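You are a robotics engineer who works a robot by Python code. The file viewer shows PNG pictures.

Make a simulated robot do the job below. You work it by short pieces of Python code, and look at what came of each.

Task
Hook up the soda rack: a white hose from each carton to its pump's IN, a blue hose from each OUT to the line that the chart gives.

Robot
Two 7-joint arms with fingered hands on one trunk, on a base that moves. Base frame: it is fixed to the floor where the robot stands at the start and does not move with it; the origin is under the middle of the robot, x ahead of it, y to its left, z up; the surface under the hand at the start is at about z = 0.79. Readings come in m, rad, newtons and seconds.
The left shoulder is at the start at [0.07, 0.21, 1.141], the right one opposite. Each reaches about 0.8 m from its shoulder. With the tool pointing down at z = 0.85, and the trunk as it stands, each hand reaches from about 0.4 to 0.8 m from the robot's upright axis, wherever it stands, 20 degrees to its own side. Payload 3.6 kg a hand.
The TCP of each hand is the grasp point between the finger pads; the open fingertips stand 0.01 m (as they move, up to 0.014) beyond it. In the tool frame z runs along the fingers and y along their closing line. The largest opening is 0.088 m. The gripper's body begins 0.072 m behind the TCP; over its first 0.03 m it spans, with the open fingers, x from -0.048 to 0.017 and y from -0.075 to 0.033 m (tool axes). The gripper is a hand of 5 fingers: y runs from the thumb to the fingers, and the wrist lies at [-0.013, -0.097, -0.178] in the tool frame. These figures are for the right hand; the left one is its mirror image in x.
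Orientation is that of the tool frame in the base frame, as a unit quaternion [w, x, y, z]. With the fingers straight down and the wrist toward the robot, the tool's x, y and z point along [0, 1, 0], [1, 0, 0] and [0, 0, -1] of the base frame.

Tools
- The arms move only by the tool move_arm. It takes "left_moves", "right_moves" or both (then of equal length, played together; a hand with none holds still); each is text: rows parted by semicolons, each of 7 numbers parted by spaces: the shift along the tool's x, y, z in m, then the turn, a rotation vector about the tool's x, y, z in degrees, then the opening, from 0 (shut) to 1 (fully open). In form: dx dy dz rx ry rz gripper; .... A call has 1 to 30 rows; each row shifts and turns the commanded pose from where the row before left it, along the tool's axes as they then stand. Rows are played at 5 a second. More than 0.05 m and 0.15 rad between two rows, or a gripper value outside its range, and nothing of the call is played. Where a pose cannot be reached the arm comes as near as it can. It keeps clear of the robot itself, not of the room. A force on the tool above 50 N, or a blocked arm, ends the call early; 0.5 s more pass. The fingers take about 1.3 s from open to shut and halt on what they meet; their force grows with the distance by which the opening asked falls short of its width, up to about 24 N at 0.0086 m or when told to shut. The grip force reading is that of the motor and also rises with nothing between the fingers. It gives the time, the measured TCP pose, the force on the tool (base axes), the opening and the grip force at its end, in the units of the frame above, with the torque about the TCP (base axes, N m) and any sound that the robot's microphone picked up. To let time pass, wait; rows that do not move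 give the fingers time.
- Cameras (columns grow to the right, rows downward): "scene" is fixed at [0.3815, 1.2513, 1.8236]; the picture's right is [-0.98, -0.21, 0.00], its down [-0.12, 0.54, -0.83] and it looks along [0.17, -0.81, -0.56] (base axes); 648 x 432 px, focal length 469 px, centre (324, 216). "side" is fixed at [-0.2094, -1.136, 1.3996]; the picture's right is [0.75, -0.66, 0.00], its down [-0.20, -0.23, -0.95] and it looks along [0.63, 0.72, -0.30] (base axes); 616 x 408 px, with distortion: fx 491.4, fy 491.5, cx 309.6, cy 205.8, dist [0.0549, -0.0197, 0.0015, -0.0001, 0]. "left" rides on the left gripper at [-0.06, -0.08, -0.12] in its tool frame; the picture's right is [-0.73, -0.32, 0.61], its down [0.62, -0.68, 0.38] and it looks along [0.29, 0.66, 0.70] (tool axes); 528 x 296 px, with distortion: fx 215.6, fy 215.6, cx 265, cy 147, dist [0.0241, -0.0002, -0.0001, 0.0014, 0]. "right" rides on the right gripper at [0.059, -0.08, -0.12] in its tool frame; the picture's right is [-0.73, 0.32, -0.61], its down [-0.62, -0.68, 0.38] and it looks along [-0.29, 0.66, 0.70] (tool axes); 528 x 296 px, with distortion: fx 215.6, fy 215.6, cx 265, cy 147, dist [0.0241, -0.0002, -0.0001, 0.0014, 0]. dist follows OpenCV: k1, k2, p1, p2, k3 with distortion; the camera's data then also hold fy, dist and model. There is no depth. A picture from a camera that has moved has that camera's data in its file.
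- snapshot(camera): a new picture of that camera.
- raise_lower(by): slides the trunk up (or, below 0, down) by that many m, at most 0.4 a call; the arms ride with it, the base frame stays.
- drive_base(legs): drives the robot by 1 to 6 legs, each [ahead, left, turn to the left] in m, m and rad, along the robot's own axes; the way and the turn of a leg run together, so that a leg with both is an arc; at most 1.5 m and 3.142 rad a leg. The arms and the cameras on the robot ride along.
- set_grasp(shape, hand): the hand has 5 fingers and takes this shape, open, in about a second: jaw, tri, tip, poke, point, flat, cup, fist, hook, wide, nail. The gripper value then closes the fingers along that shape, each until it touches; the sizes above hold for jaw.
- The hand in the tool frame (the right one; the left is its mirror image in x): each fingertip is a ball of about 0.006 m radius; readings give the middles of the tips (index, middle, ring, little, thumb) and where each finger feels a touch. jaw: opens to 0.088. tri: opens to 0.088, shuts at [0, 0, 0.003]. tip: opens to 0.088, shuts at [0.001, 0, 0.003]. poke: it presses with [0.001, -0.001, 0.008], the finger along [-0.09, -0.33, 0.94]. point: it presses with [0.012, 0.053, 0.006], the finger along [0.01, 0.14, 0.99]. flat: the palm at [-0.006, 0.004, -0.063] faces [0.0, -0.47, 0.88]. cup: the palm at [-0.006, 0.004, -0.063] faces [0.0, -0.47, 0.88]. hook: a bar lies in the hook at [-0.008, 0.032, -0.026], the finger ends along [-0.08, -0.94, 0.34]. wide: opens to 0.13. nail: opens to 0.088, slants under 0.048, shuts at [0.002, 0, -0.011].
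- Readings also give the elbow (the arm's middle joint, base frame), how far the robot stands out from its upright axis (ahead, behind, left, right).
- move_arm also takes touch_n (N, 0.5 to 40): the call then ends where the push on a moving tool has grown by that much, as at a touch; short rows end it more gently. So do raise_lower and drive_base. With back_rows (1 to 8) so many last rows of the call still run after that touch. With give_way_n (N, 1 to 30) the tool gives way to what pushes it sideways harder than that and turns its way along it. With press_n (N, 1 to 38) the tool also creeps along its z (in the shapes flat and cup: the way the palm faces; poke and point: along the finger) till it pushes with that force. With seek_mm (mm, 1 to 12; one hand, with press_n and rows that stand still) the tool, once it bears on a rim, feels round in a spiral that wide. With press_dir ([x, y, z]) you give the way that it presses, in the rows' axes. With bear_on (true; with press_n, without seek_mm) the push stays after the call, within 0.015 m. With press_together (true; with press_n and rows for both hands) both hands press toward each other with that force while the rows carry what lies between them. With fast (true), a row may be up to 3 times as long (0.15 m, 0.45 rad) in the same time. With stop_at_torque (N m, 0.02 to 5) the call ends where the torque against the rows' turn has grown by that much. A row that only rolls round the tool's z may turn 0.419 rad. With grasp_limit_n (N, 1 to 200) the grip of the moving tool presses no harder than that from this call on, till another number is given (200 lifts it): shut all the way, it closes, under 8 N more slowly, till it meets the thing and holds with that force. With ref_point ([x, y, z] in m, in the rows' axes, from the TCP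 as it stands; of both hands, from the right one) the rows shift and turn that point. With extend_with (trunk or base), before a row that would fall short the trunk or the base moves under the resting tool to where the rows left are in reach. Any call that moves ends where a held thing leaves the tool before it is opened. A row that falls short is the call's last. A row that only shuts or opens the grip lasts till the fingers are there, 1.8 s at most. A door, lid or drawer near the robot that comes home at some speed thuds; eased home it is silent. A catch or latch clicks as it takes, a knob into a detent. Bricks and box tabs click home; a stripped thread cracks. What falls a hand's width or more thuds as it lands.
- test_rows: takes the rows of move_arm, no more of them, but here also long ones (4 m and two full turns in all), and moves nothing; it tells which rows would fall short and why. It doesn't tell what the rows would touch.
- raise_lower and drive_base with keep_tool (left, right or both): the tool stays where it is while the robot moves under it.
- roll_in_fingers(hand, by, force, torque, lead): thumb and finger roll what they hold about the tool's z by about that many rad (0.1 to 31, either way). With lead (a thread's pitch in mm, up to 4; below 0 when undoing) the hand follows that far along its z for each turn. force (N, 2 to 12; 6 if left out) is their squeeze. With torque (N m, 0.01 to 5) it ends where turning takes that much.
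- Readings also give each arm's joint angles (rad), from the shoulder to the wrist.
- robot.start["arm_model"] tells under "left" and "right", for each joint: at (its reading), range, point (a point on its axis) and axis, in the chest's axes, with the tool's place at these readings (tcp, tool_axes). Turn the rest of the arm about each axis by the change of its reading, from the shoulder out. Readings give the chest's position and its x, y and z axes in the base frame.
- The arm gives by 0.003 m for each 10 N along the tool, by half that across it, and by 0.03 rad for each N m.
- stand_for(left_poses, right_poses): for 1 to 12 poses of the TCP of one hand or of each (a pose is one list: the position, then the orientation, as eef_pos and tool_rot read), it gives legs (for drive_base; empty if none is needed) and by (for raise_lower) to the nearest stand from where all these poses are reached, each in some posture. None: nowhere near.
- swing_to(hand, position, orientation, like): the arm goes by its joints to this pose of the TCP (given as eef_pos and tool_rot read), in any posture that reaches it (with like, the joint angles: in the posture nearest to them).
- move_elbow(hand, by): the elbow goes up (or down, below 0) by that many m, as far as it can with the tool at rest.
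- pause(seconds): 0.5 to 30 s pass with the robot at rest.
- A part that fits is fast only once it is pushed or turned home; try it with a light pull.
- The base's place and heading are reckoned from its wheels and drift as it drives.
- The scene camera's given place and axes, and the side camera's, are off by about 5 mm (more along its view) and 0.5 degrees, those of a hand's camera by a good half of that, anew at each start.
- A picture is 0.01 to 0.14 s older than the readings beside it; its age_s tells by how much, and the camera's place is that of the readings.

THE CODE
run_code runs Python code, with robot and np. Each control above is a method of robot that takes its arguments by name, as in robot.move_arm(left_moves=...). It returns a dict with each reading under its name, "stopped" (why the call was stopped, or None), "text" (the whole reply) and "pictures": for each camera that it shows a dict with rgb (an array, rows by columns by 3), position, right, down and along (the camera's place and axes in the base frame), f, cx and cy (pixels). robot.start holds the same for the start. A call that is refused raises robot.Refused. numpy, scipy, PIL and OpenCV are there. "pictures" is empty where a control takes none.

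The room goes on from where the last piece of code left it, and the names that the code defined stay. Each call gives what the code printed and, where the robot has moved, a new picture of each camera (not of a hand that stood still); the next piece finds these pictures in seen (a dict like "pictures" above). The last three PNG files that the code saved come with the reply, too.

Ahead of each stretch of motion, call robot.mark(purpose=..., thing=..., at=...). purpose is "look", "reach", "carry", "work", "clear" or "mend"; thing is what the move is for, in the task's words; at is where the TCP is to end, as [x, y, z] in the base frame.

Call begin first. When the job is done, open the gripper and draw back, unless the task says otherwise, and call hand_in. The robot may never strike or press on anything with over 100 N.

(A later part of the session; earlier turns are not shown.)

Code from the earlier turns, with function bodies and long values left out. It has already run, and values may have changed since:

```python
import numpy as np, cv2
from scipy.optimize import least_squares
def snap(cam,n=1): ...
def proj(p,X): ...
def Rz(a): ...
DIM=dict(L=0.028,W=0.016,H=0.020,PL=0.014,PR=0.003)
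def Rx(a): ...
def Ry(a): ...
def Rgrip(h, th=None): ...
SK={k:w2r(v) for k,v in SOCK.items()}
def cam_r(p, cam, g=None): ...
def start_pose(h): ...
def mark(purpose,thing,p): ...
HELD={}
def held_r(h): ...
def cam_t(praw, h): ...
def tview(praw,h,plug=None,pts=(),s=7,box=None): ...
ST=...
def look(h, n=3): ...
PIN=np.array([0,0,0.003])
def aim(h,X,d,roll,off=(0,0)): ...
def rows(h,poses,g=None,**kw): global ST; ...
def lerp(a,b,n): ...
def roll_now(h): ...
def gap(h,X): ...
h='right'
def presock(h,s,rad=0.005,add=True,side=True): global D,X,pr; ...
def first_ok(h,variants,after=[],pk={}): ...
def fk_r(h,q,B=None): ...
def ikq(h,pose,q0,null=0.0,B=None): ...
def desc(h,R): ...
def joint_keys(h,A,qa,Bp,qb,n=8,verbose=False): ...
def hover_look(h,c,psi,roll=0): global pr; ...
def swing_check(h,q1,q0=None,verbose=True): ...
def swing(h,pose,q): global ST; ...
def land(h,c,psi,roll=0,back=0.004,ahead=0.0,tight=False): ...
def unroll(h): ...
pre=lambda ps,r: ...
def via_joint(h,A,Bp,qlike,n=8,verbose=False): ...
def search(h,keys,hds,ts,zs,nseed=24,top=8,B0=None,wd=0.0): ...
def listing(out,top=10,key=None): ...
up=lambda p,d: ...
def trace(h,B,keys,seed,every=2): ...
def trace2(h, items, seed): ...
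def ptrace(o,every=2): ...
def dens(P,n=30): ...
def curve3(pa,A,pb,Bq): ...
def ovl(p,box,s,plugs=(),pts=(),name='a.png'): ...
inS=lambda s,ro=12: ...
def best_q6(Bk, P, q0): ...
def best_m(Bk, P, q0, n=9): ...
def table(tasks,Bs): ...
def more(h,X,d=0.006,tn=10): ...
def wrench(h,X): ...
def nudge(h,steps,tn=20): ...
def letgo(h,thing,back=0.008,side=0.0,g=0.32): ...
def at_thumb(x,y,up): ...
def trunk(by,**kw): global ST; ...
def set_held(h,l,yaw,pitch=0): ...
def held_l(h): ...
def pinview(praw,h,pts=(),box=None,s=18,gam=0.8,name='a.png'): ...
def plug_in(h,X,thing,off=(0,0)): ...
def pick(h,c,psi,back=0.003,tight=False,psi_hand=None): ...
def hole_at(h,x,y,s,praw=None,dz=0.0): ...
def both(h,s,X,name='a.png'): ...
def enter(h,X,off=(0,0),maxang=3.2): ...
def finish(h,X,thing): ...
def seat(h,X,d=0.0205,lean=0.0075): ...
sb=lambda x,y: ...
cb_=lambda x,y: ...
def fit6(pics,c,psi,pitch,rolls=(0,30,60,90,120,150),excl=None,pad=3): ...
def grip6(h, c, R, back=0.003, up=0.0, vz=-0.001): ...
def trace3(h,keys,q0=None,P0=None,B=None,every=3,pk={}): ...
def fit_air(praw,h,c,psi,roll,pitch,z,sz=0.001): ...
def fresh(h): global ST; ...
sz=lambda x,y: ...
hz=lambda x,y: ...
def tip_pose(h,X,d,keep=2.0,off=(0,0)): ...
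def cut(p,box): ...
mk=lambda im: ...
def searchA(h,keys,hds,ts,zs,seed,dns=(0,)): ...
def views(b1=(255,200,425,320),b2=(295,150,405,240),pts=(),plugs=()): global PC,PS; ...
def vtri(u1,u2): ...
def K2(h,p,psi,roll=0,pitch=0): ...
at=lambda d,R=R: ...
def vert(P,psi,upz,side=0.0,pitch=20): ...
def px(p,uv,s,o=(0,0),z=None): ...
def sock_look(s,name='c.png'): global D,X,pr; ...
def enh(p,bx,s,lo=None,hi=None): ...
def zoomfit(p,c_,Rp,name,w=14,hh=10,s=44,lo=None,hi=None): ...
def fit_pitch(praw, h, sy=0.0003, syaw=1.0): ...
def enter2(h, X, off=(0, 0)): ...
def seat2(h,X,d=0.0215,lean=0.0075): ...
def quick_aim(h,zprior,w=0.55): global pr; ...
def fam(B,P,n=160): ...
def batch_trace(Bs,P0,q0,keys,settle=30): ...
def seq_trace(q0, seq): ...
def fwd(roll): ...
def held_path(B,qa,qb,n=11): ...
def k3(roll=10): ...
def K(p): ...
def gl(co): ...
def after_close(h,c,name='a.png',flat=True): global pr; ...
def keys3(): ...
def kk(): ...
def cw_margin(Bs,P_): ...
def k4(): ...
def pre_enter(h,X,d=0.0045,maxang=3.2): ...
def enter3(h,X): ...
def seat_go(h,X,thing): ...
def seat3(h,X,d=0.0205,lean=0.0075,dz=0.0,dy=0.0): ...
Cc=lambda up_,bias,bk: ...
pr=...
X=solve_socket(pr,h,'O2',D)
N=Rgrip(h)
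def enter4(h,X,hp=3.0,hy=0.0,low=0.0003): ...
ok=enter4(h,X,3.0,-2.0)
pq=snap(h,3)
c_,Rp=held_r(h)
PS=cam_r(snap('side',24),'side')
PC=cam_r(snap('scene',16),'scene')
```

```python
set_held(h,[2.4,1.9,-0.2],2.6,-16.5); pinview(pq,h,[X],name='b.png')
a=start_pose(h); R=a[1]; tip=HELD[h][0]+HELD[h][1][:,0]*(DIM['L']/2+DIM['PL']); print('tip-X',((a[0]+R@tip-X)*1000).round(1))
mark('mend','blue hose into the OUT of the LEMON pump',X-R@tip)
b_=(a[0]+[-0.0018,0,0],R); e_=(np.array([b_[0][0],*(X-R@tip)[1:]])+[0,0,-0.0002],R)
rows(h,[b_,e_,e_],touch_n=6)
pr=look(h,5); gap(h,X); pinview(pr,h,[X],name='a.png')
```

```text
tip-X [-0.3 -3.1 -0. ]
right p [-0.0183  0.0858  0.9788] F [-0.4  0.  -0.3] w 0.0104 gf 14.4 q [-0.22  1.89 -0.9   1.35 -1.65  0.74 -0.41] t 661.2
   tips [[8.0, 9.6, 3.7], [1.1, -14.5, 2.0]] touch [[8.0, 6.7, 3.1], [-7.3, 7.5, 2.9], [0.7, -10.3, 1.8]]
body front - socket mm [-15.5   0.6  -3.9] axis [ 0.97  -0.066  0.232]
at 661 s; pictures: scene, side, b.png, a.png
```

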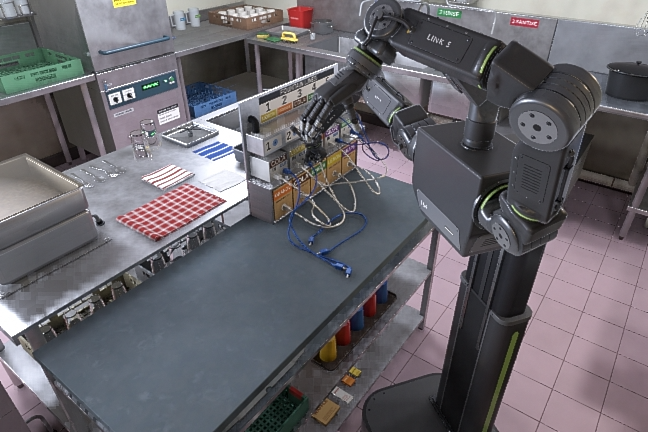

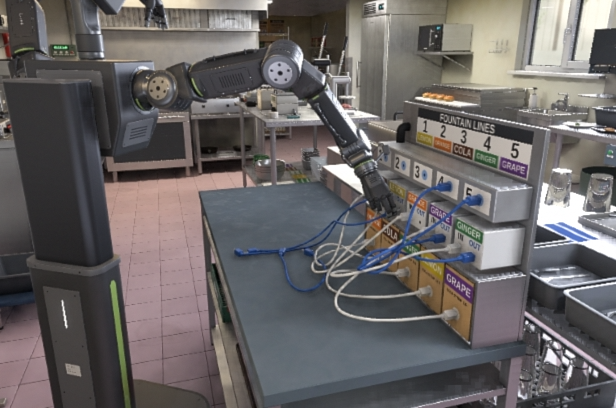

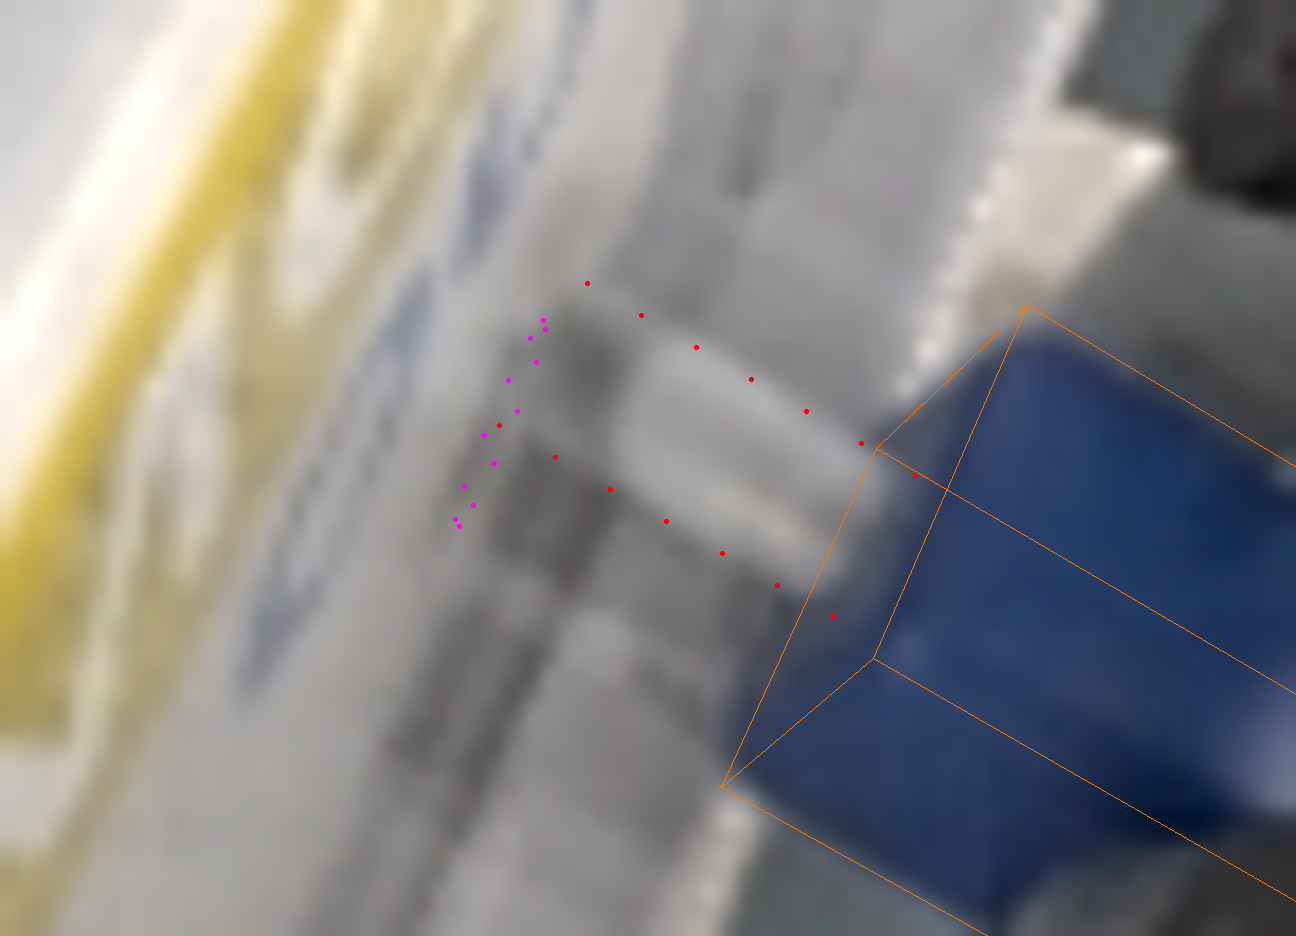

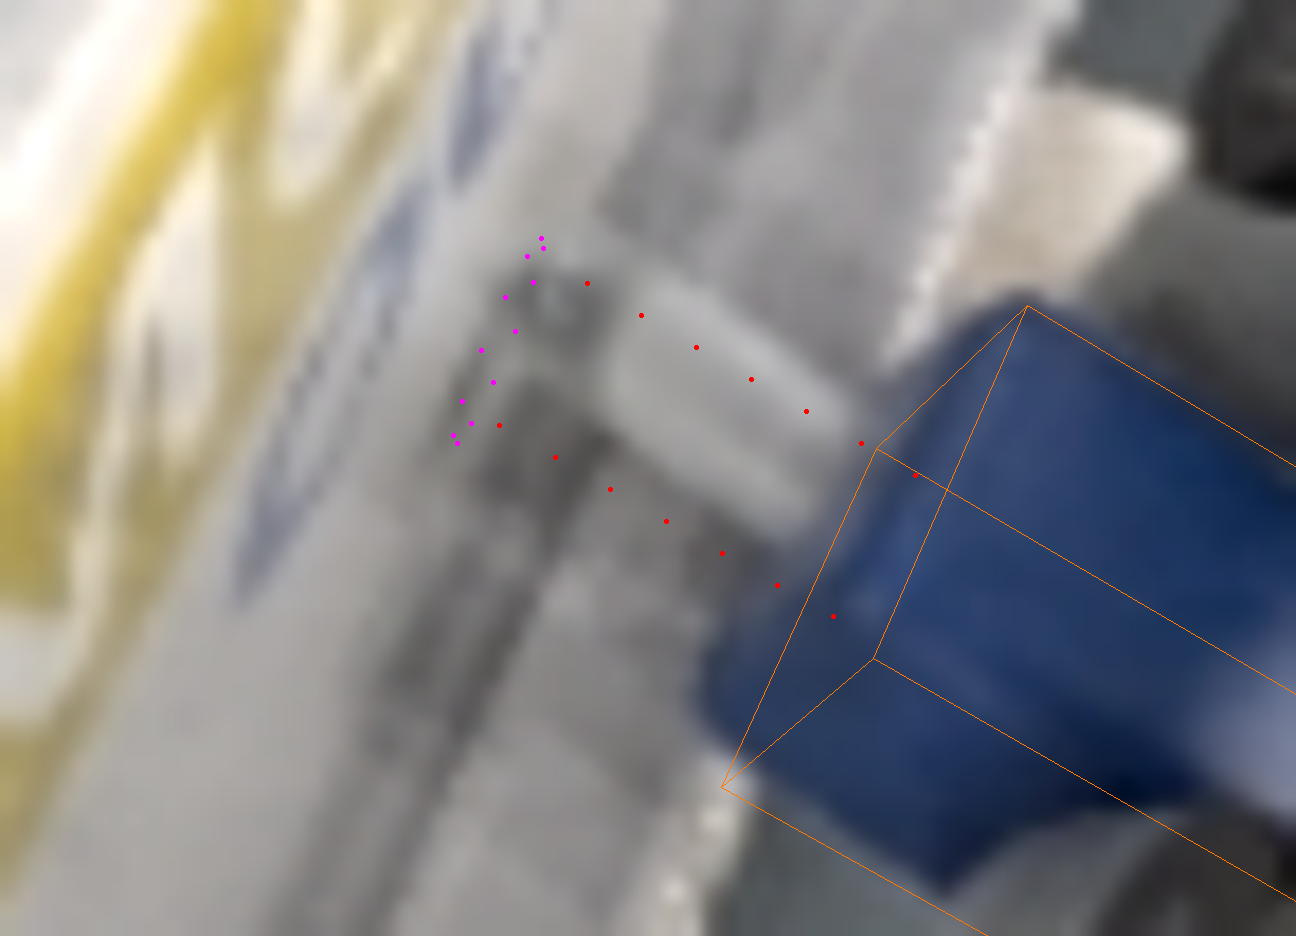

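```python
nudge(h,[(-2,0.5,0),(-1.8,0.8,0),(0,0,0)],tn=8)
pr=look(h,5); gap(h,X); pinview(pr,h,[X],name='a.png')
c_,Rp=held_r(h); PS=cam_r(snap('side',20),'side'); zoomfit(PS,c_+SK['O2']-X,Rp,'b.png',w=18,hh=12,s=36,lo=40,hi=140)
PC=cam_r(snap('scene',16),'scene'); zoomfit(PC,c_+SK['O2']-X,Rp,'c.png',w=14,hh=10,s=44)
```

```text
right p [-0.024   0.0873  0.9797] F [-0.5  0.4  0. ] w 0.0109 gf 13.7 q [-0.22  1.9  -0.91  1.38 -1.66  0.74 -0.38] t 662.7
   tips [[8.0, 9.6, 3.7], [1.1, -14.5, 2.0]] touch [[8.4, 6.9, 3.0], [-7.3, 7.2, 2.4], [0.2, -9.6, 2.1]]
body front - socket mm [-19.7   2.   -3.8] axis [ 0.97  -0.066  0.234]
at 663 s; pictures: scene, right, side, a.png, b.png, c.png
```

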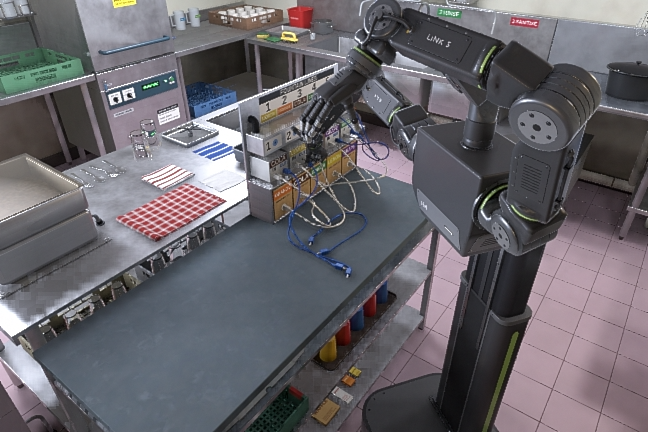

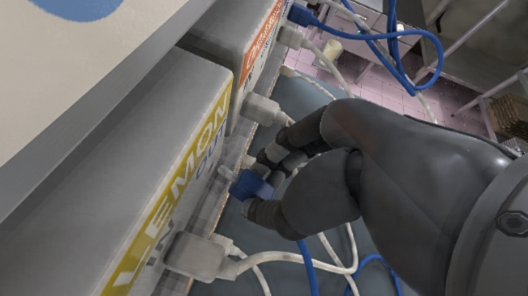

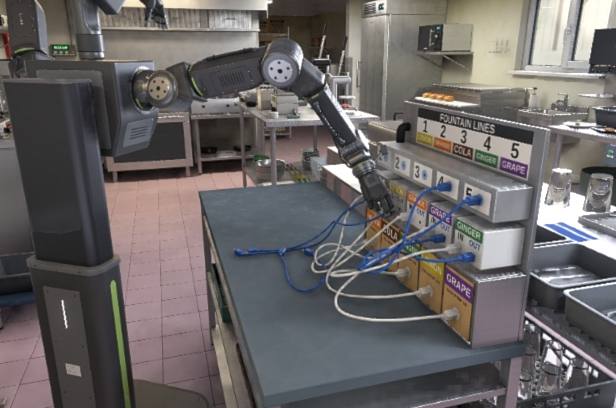

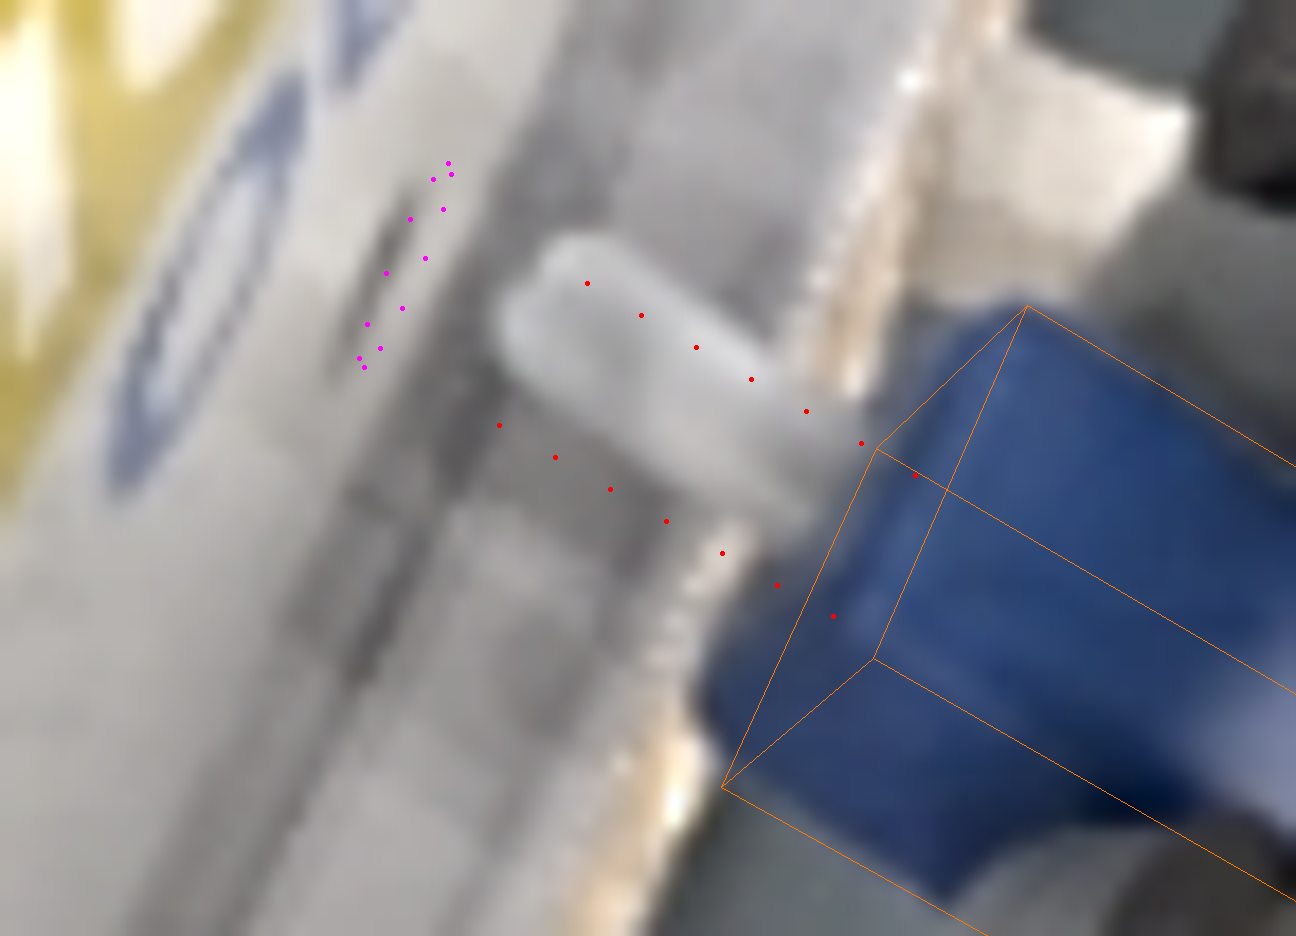

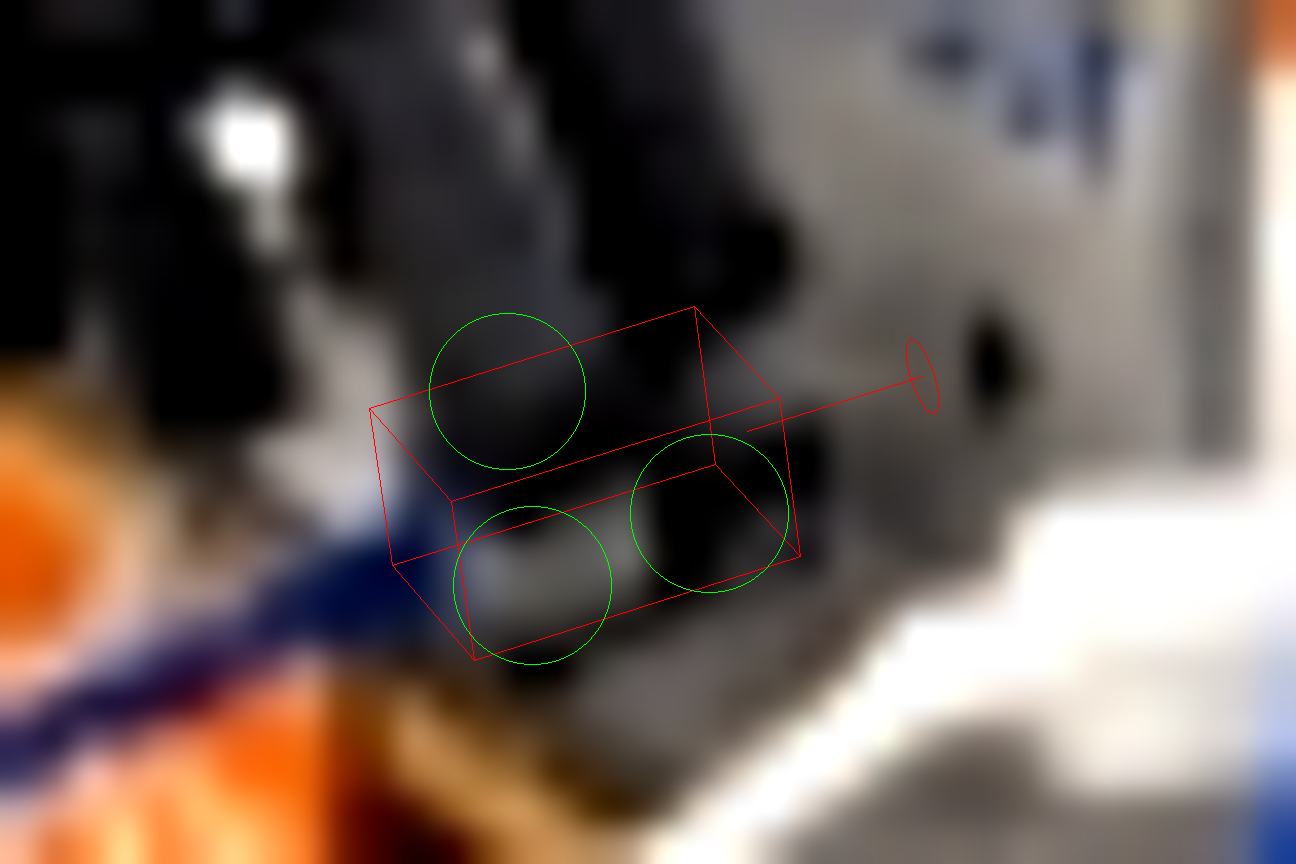

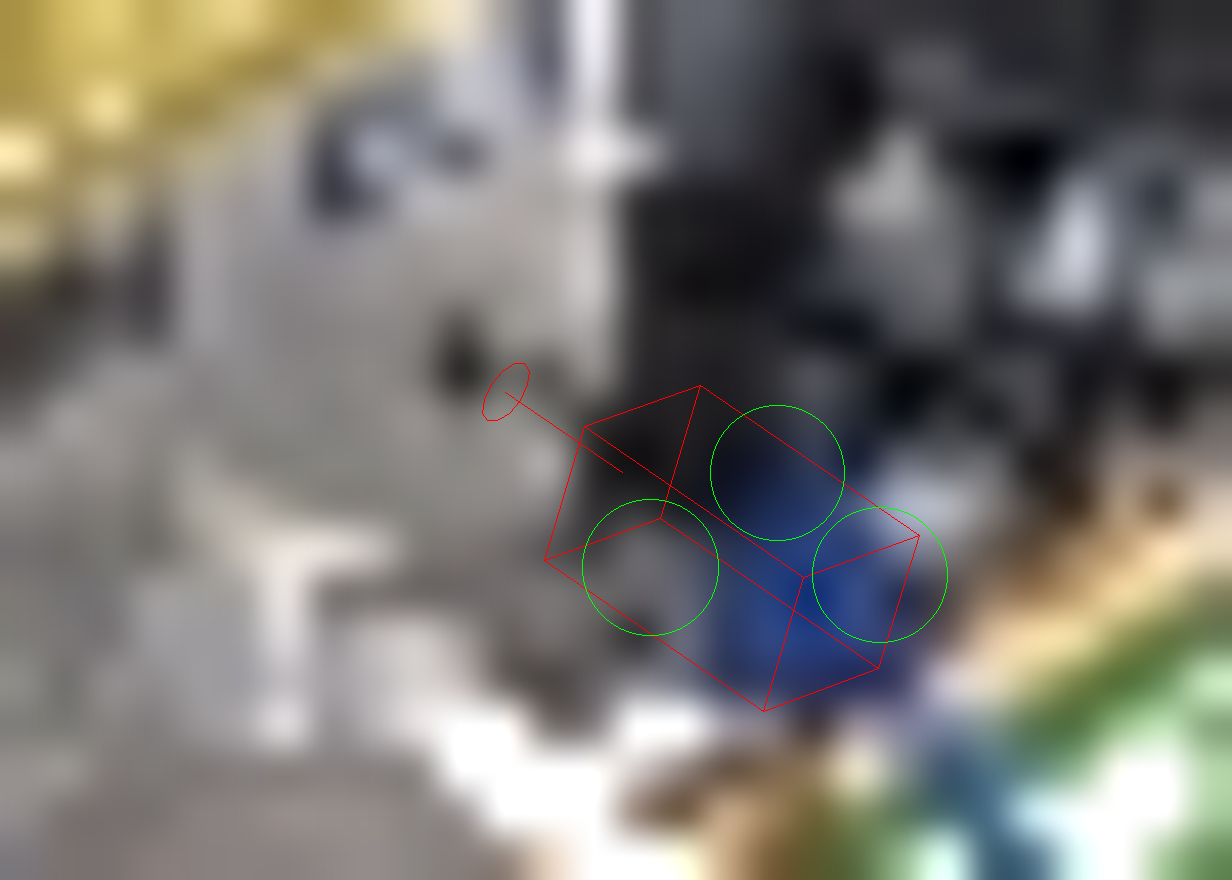

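```python
def pv(praw,X_): return (proj(cam_t(praw,h),X_)-np.array([190,152])+0.5)*18-0.5
def hpose(x):
    N=Rgrip(h).T; return PIN+N@x[:3]*0.001,N@Rz(np.radians(x[3]))@Ry(np.radians(x[4]))@Rx(np.radians(x[5]))
def feats(x):
    c_,R_=hpose(x); L2=DIM['L']/2; return [c_+R_@v for v in ([L2+DIM['PL'],0,0],[L2,0,0],[L2,0.008,0.007],[L2,0.008,-0.007],[L2,-0.008,0.007])]
def corner_fit(praw,obs,x0,sg=(1.5,1.2,0.8,15,15,5)):
    offs=np.array([(5,-8),(-6,-13),(22,-2),(6,-22),(15,29)]); tg=np.array(obs)-offs; w=np.array([6,10,10,10,14])[:,None]
    r=least_squares(lambda x:np.r_[((pv(praw,feats(x))-tg)/w).ravel(),(x-x0)/sg],np.array(x0,float)); sd_=np.sqrt(np.diag(np.linalg.inv(r.jac.T@r.jac)))
    print(r.x.round(1),'sd',sd_.round(1),'res',r.fun[:10].round(1)); return r.x
x=corner_fit(pr,[(537,282),(838,490),(852,617),(697,712),(1025,300)],[3.2,1.8,-0.3,0,-14,0])
HELD[h]=hpose(x); X=hole_at(h,376,280,'O2'); pinview(pr,h,[X],name='a.png'); gap(h,X)
c_,Rp=held_r(h); print('tip-X',((c_+Rp[:,0]*0.0275-X)*1000).round(1))
zoomfit(PS,c_+SK['O2']-X,Rp,'b.png',w=18,hh=12,s=36,lo=70,hi=130); zoomfit(PC,c_+SK['O2']-X,Rp,'c.png',w=14,hh=10,s=44,lo=60,hi=180)
```

```text
[  4.    1.5  -0.2  -1.  -17.   -1.4] sd [0.2 0.5 0.7 1.4 1.8 2. ] res [-0.1  0.4  0.6 -0.  -0.1 -0.3 -0.5 -0.2  0.3  0.2]
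socket - model [0.8 0.9 0. ]
body front - socket mm [-19.   -0.2  -3.9] axis [ 0.964 -0.126  0.234]
tip-X [-5.3 -2.  -0.6]
at 663 s; pictures: a.png, b.png, c.png
```

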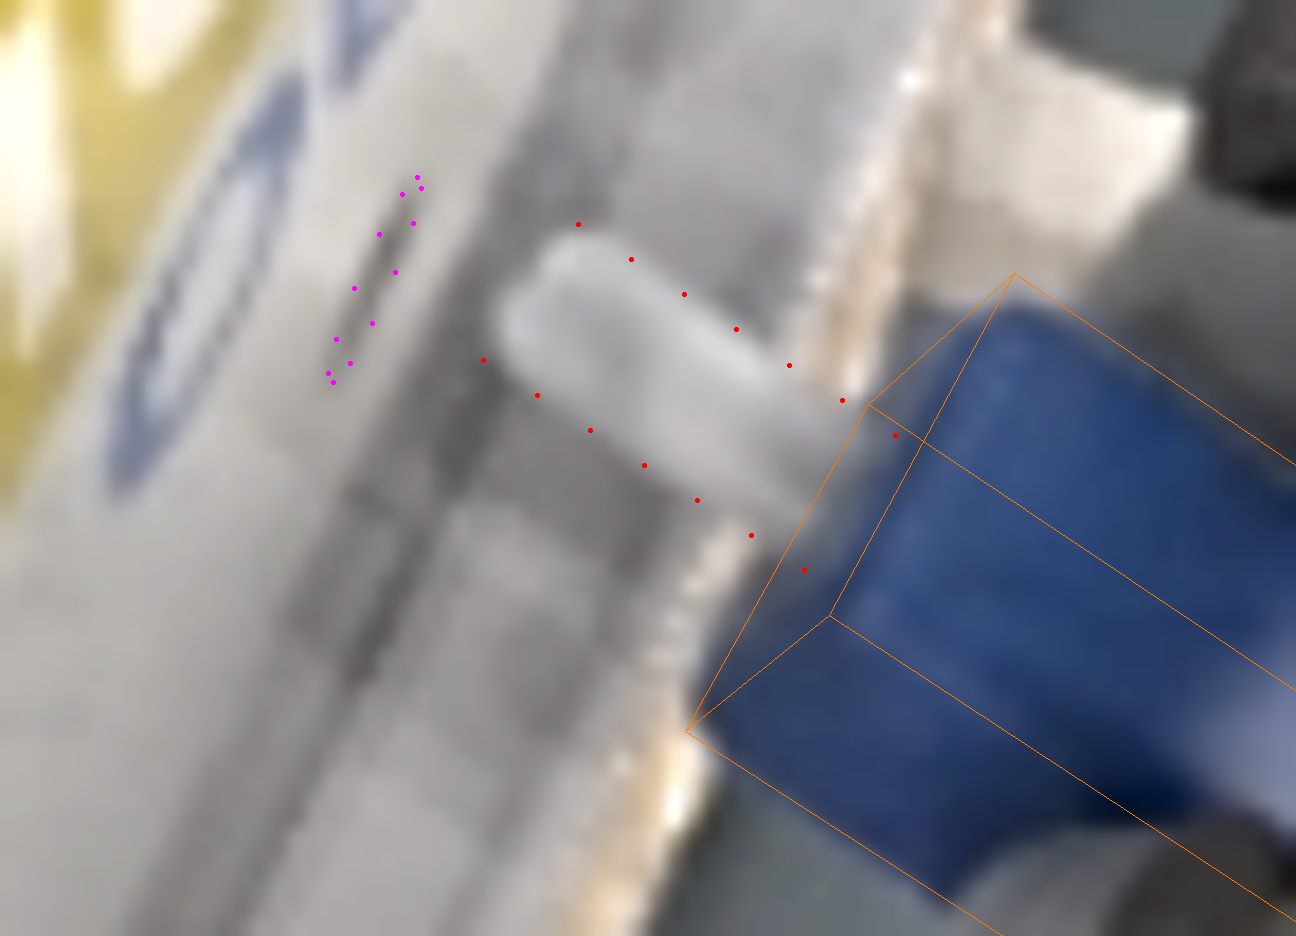

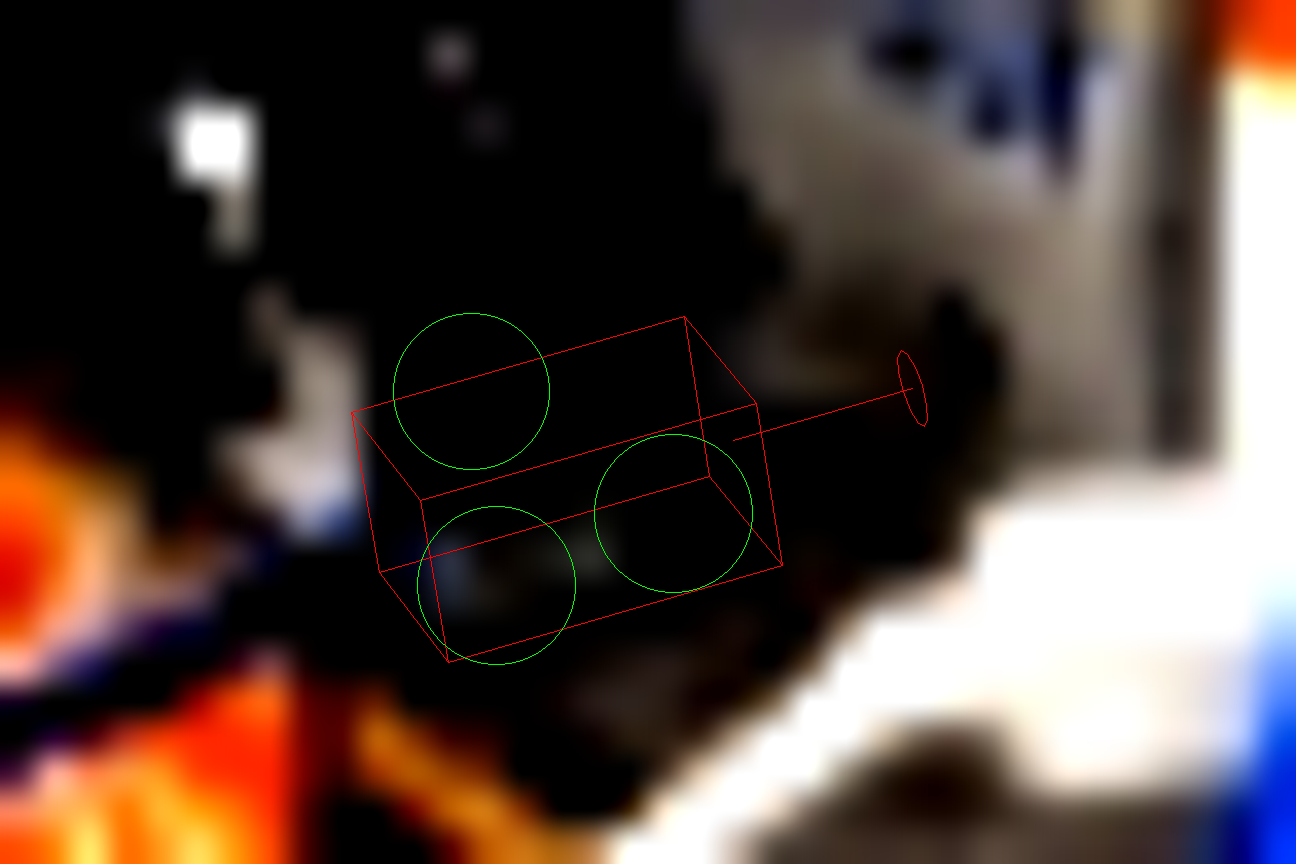

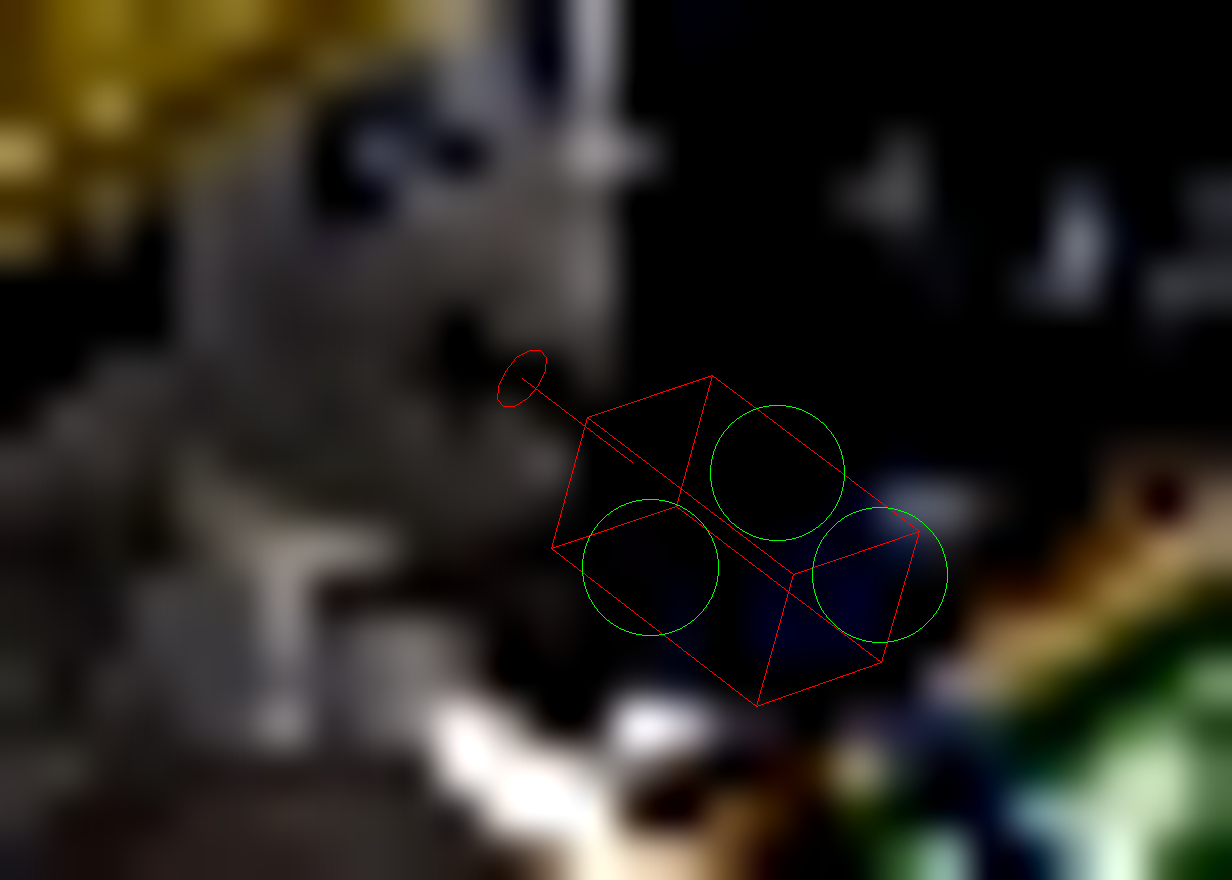

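```python
a=start_pose(h); R=Rz(np.radians(5))@a[1]; tip=HELD[h][0]+HELD[h][1][:,0]*0.0275
b_=(X+[-0.0028,0,-0.0002]-R@tip,R); mark('work','blue hose into the OUT of the LEMON pump',b_[0]+[0.017,0,0.006])
rows(h,lerp(a,b_,3)+[b_],touch_n=6)
pr=look(h,5); gap(h,X); pinview(pr,h,[X],name='a.png'); c_,Rp=held_r(h); print('tip-X',((c_+Rp[:,0]*0.0275-X)*1000).round(1))
PS=cam_r(snap('side',20),'side'); zoomfit(PS,c_+SK['O2']-X,Rp,'b.png',w=18,hh=12,s=36,lo=25,hi=125)
PC=cam_r(snap('scene',16),'scene'); zoomfit(PC,c_+SK['O2']-X,Rp,'c.png',w=14,hh=10,s=44,lo=10,hi=150)
```

```text
right p [-0.021   0.0851  0.9793] F [ 0.4  0.4 -0.2] w 0.01 gf 14.1 q [-0.22  1.92 -0.94  1.4  -1.7   0.67 -0.41] t 663.7
   tips [[8.0, 9.6, 3.7], [-0.2, -13.8, 1.4]] touch [[7.8, 6.9, 3.5], [-8.0, 7.7, 2.6], [0.6, -10.0, 3.0]]
body front - socket mm [-16.4   0.1  -3.9] axis [ 0.971 -0.043  0.234]
tip-X [-2.5 -0.5 -0.6]
at 670 s; pictures: scene, right, side, a.png, b.png, c.png
```

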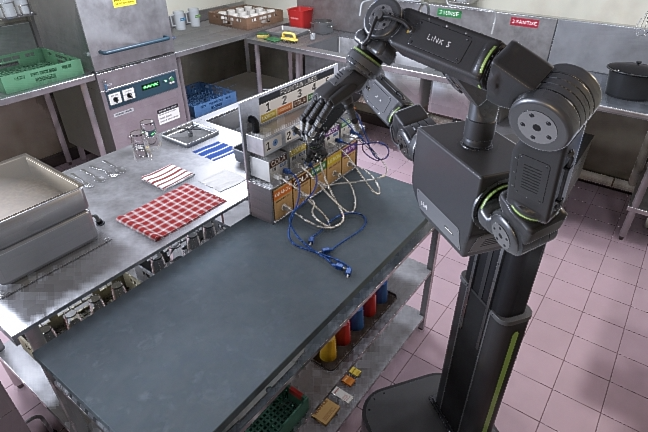

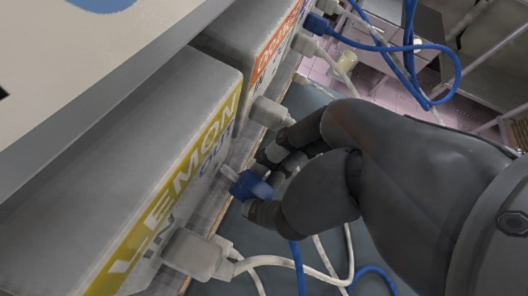

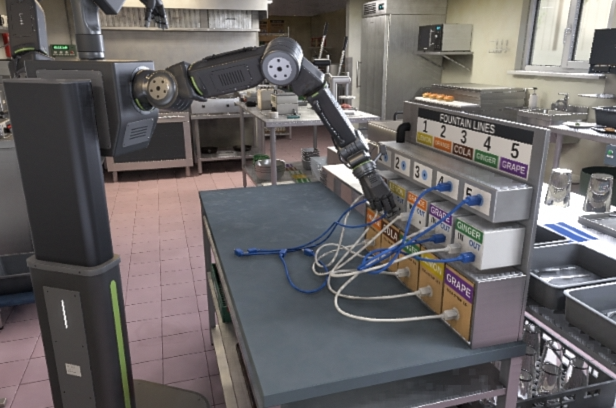

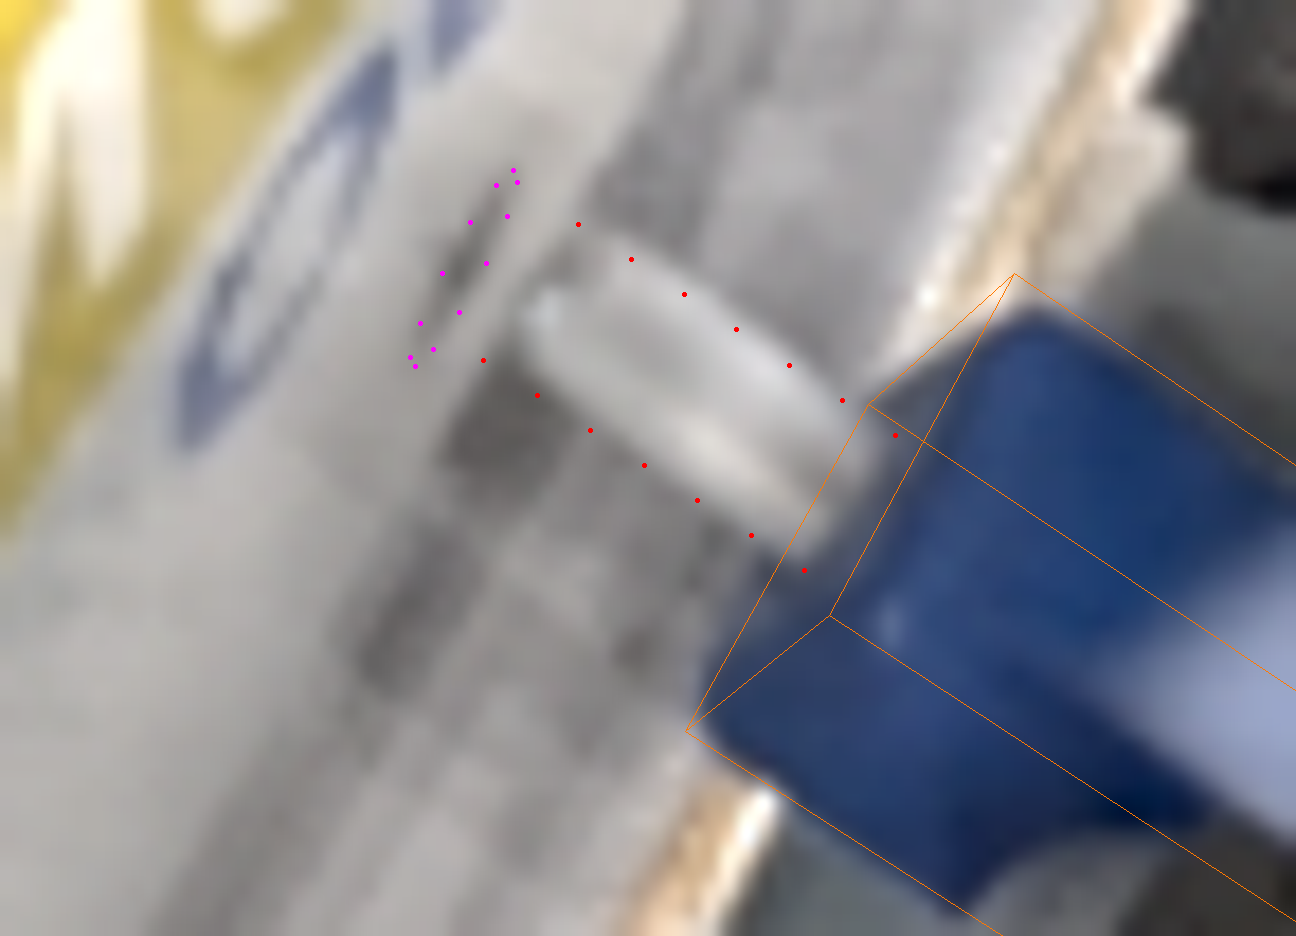

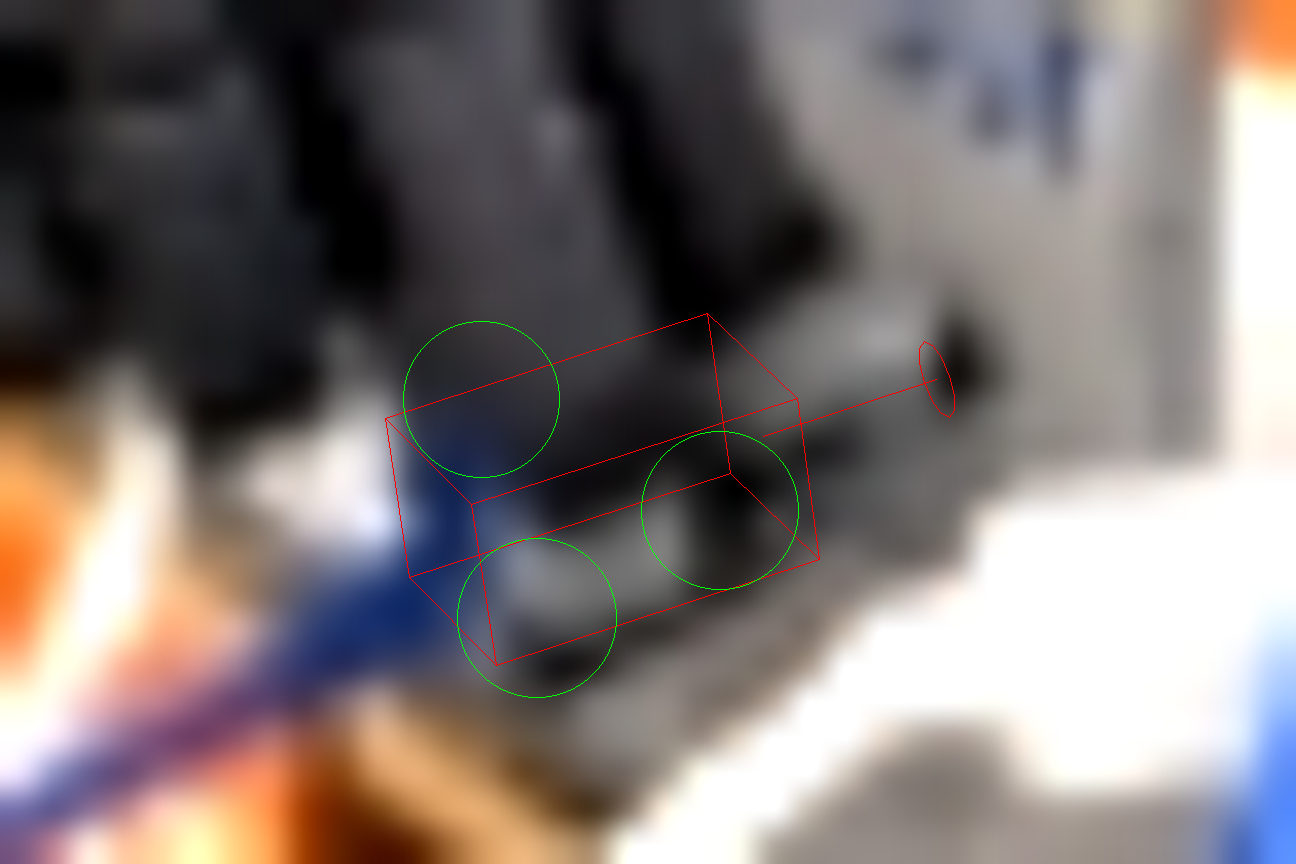

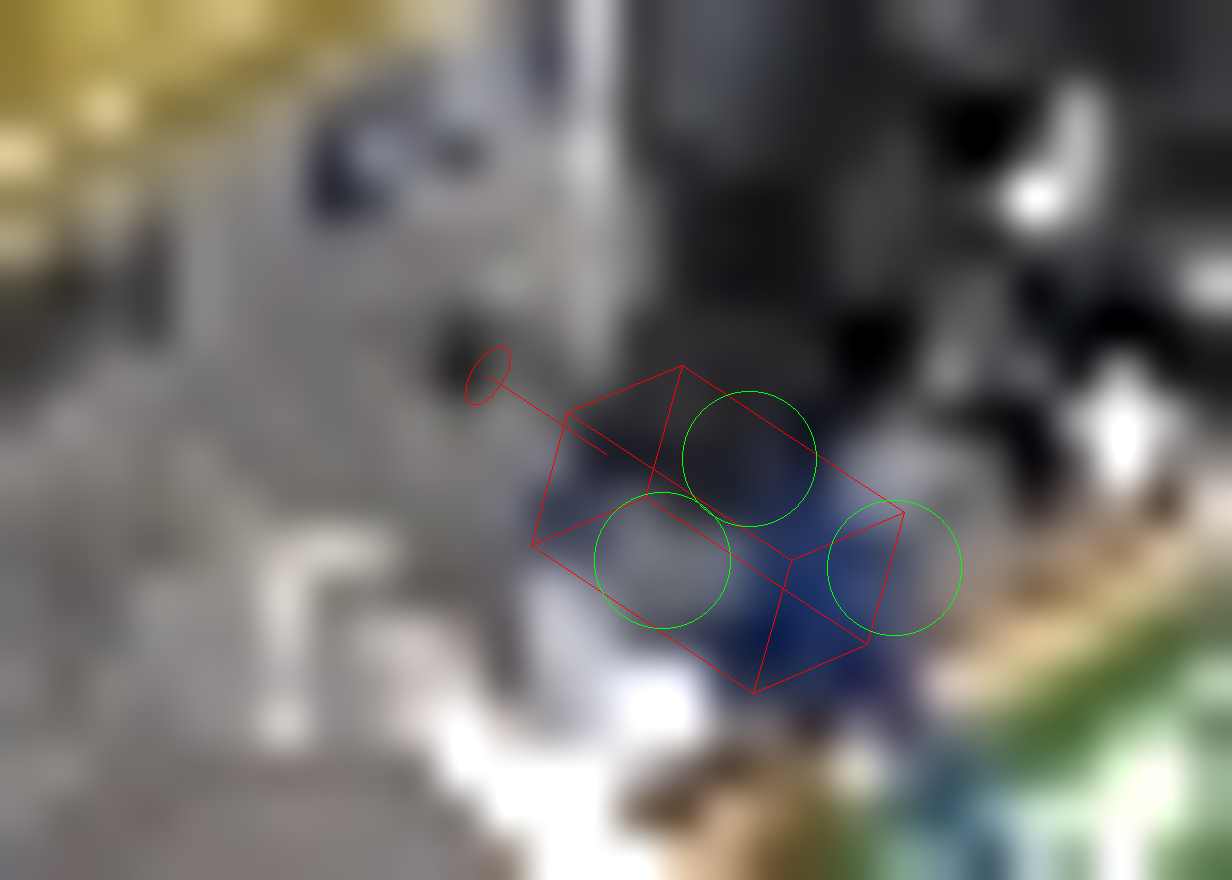

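```python
pr=look(h,5); pinview(pr,h,[X],name='c.png')
x=corner_fit(pr,[(558,286),(845,500),(888,625),(703,712),(1040,310)],[3.7,1.5,-0.2,0,-19,0])
HELD[h]=hpose(x); X=hole_at(h,464,270,'O2'); pinview(pr,h,[X],name='a.png'); gap(h,X)
c_,Rp=held_r(h); print('tip-X',((c_+Rp[:,0]*0.0275-X)*1000).round(1))
PS=cam_r(snap('side',12),'side'); zoomfit(PS,c_+SK['O2']-X,Rp,'b.png',w=18,hh=12,s=36,lo=25,hi=125)
```

```text
[  3.7   1.5  -0.5   0.5 -21.   -0.1] sd [0.3 0.5 0.7 1.5 1.9 2.1] res [-0.6  0.   1.2 -0.4 -0.1 -0.1 -0.6  0.3  0.7  0. ]
socket - model [0.8 1.  0. ]
body front - socket mm [-16.9   0.3  -3.3] axis [ 0.952 -0.029  0.304]
tip-X [-3.4 -0.2  1.1]
at 677 s; pictures: c.png, a.png, b.png
```

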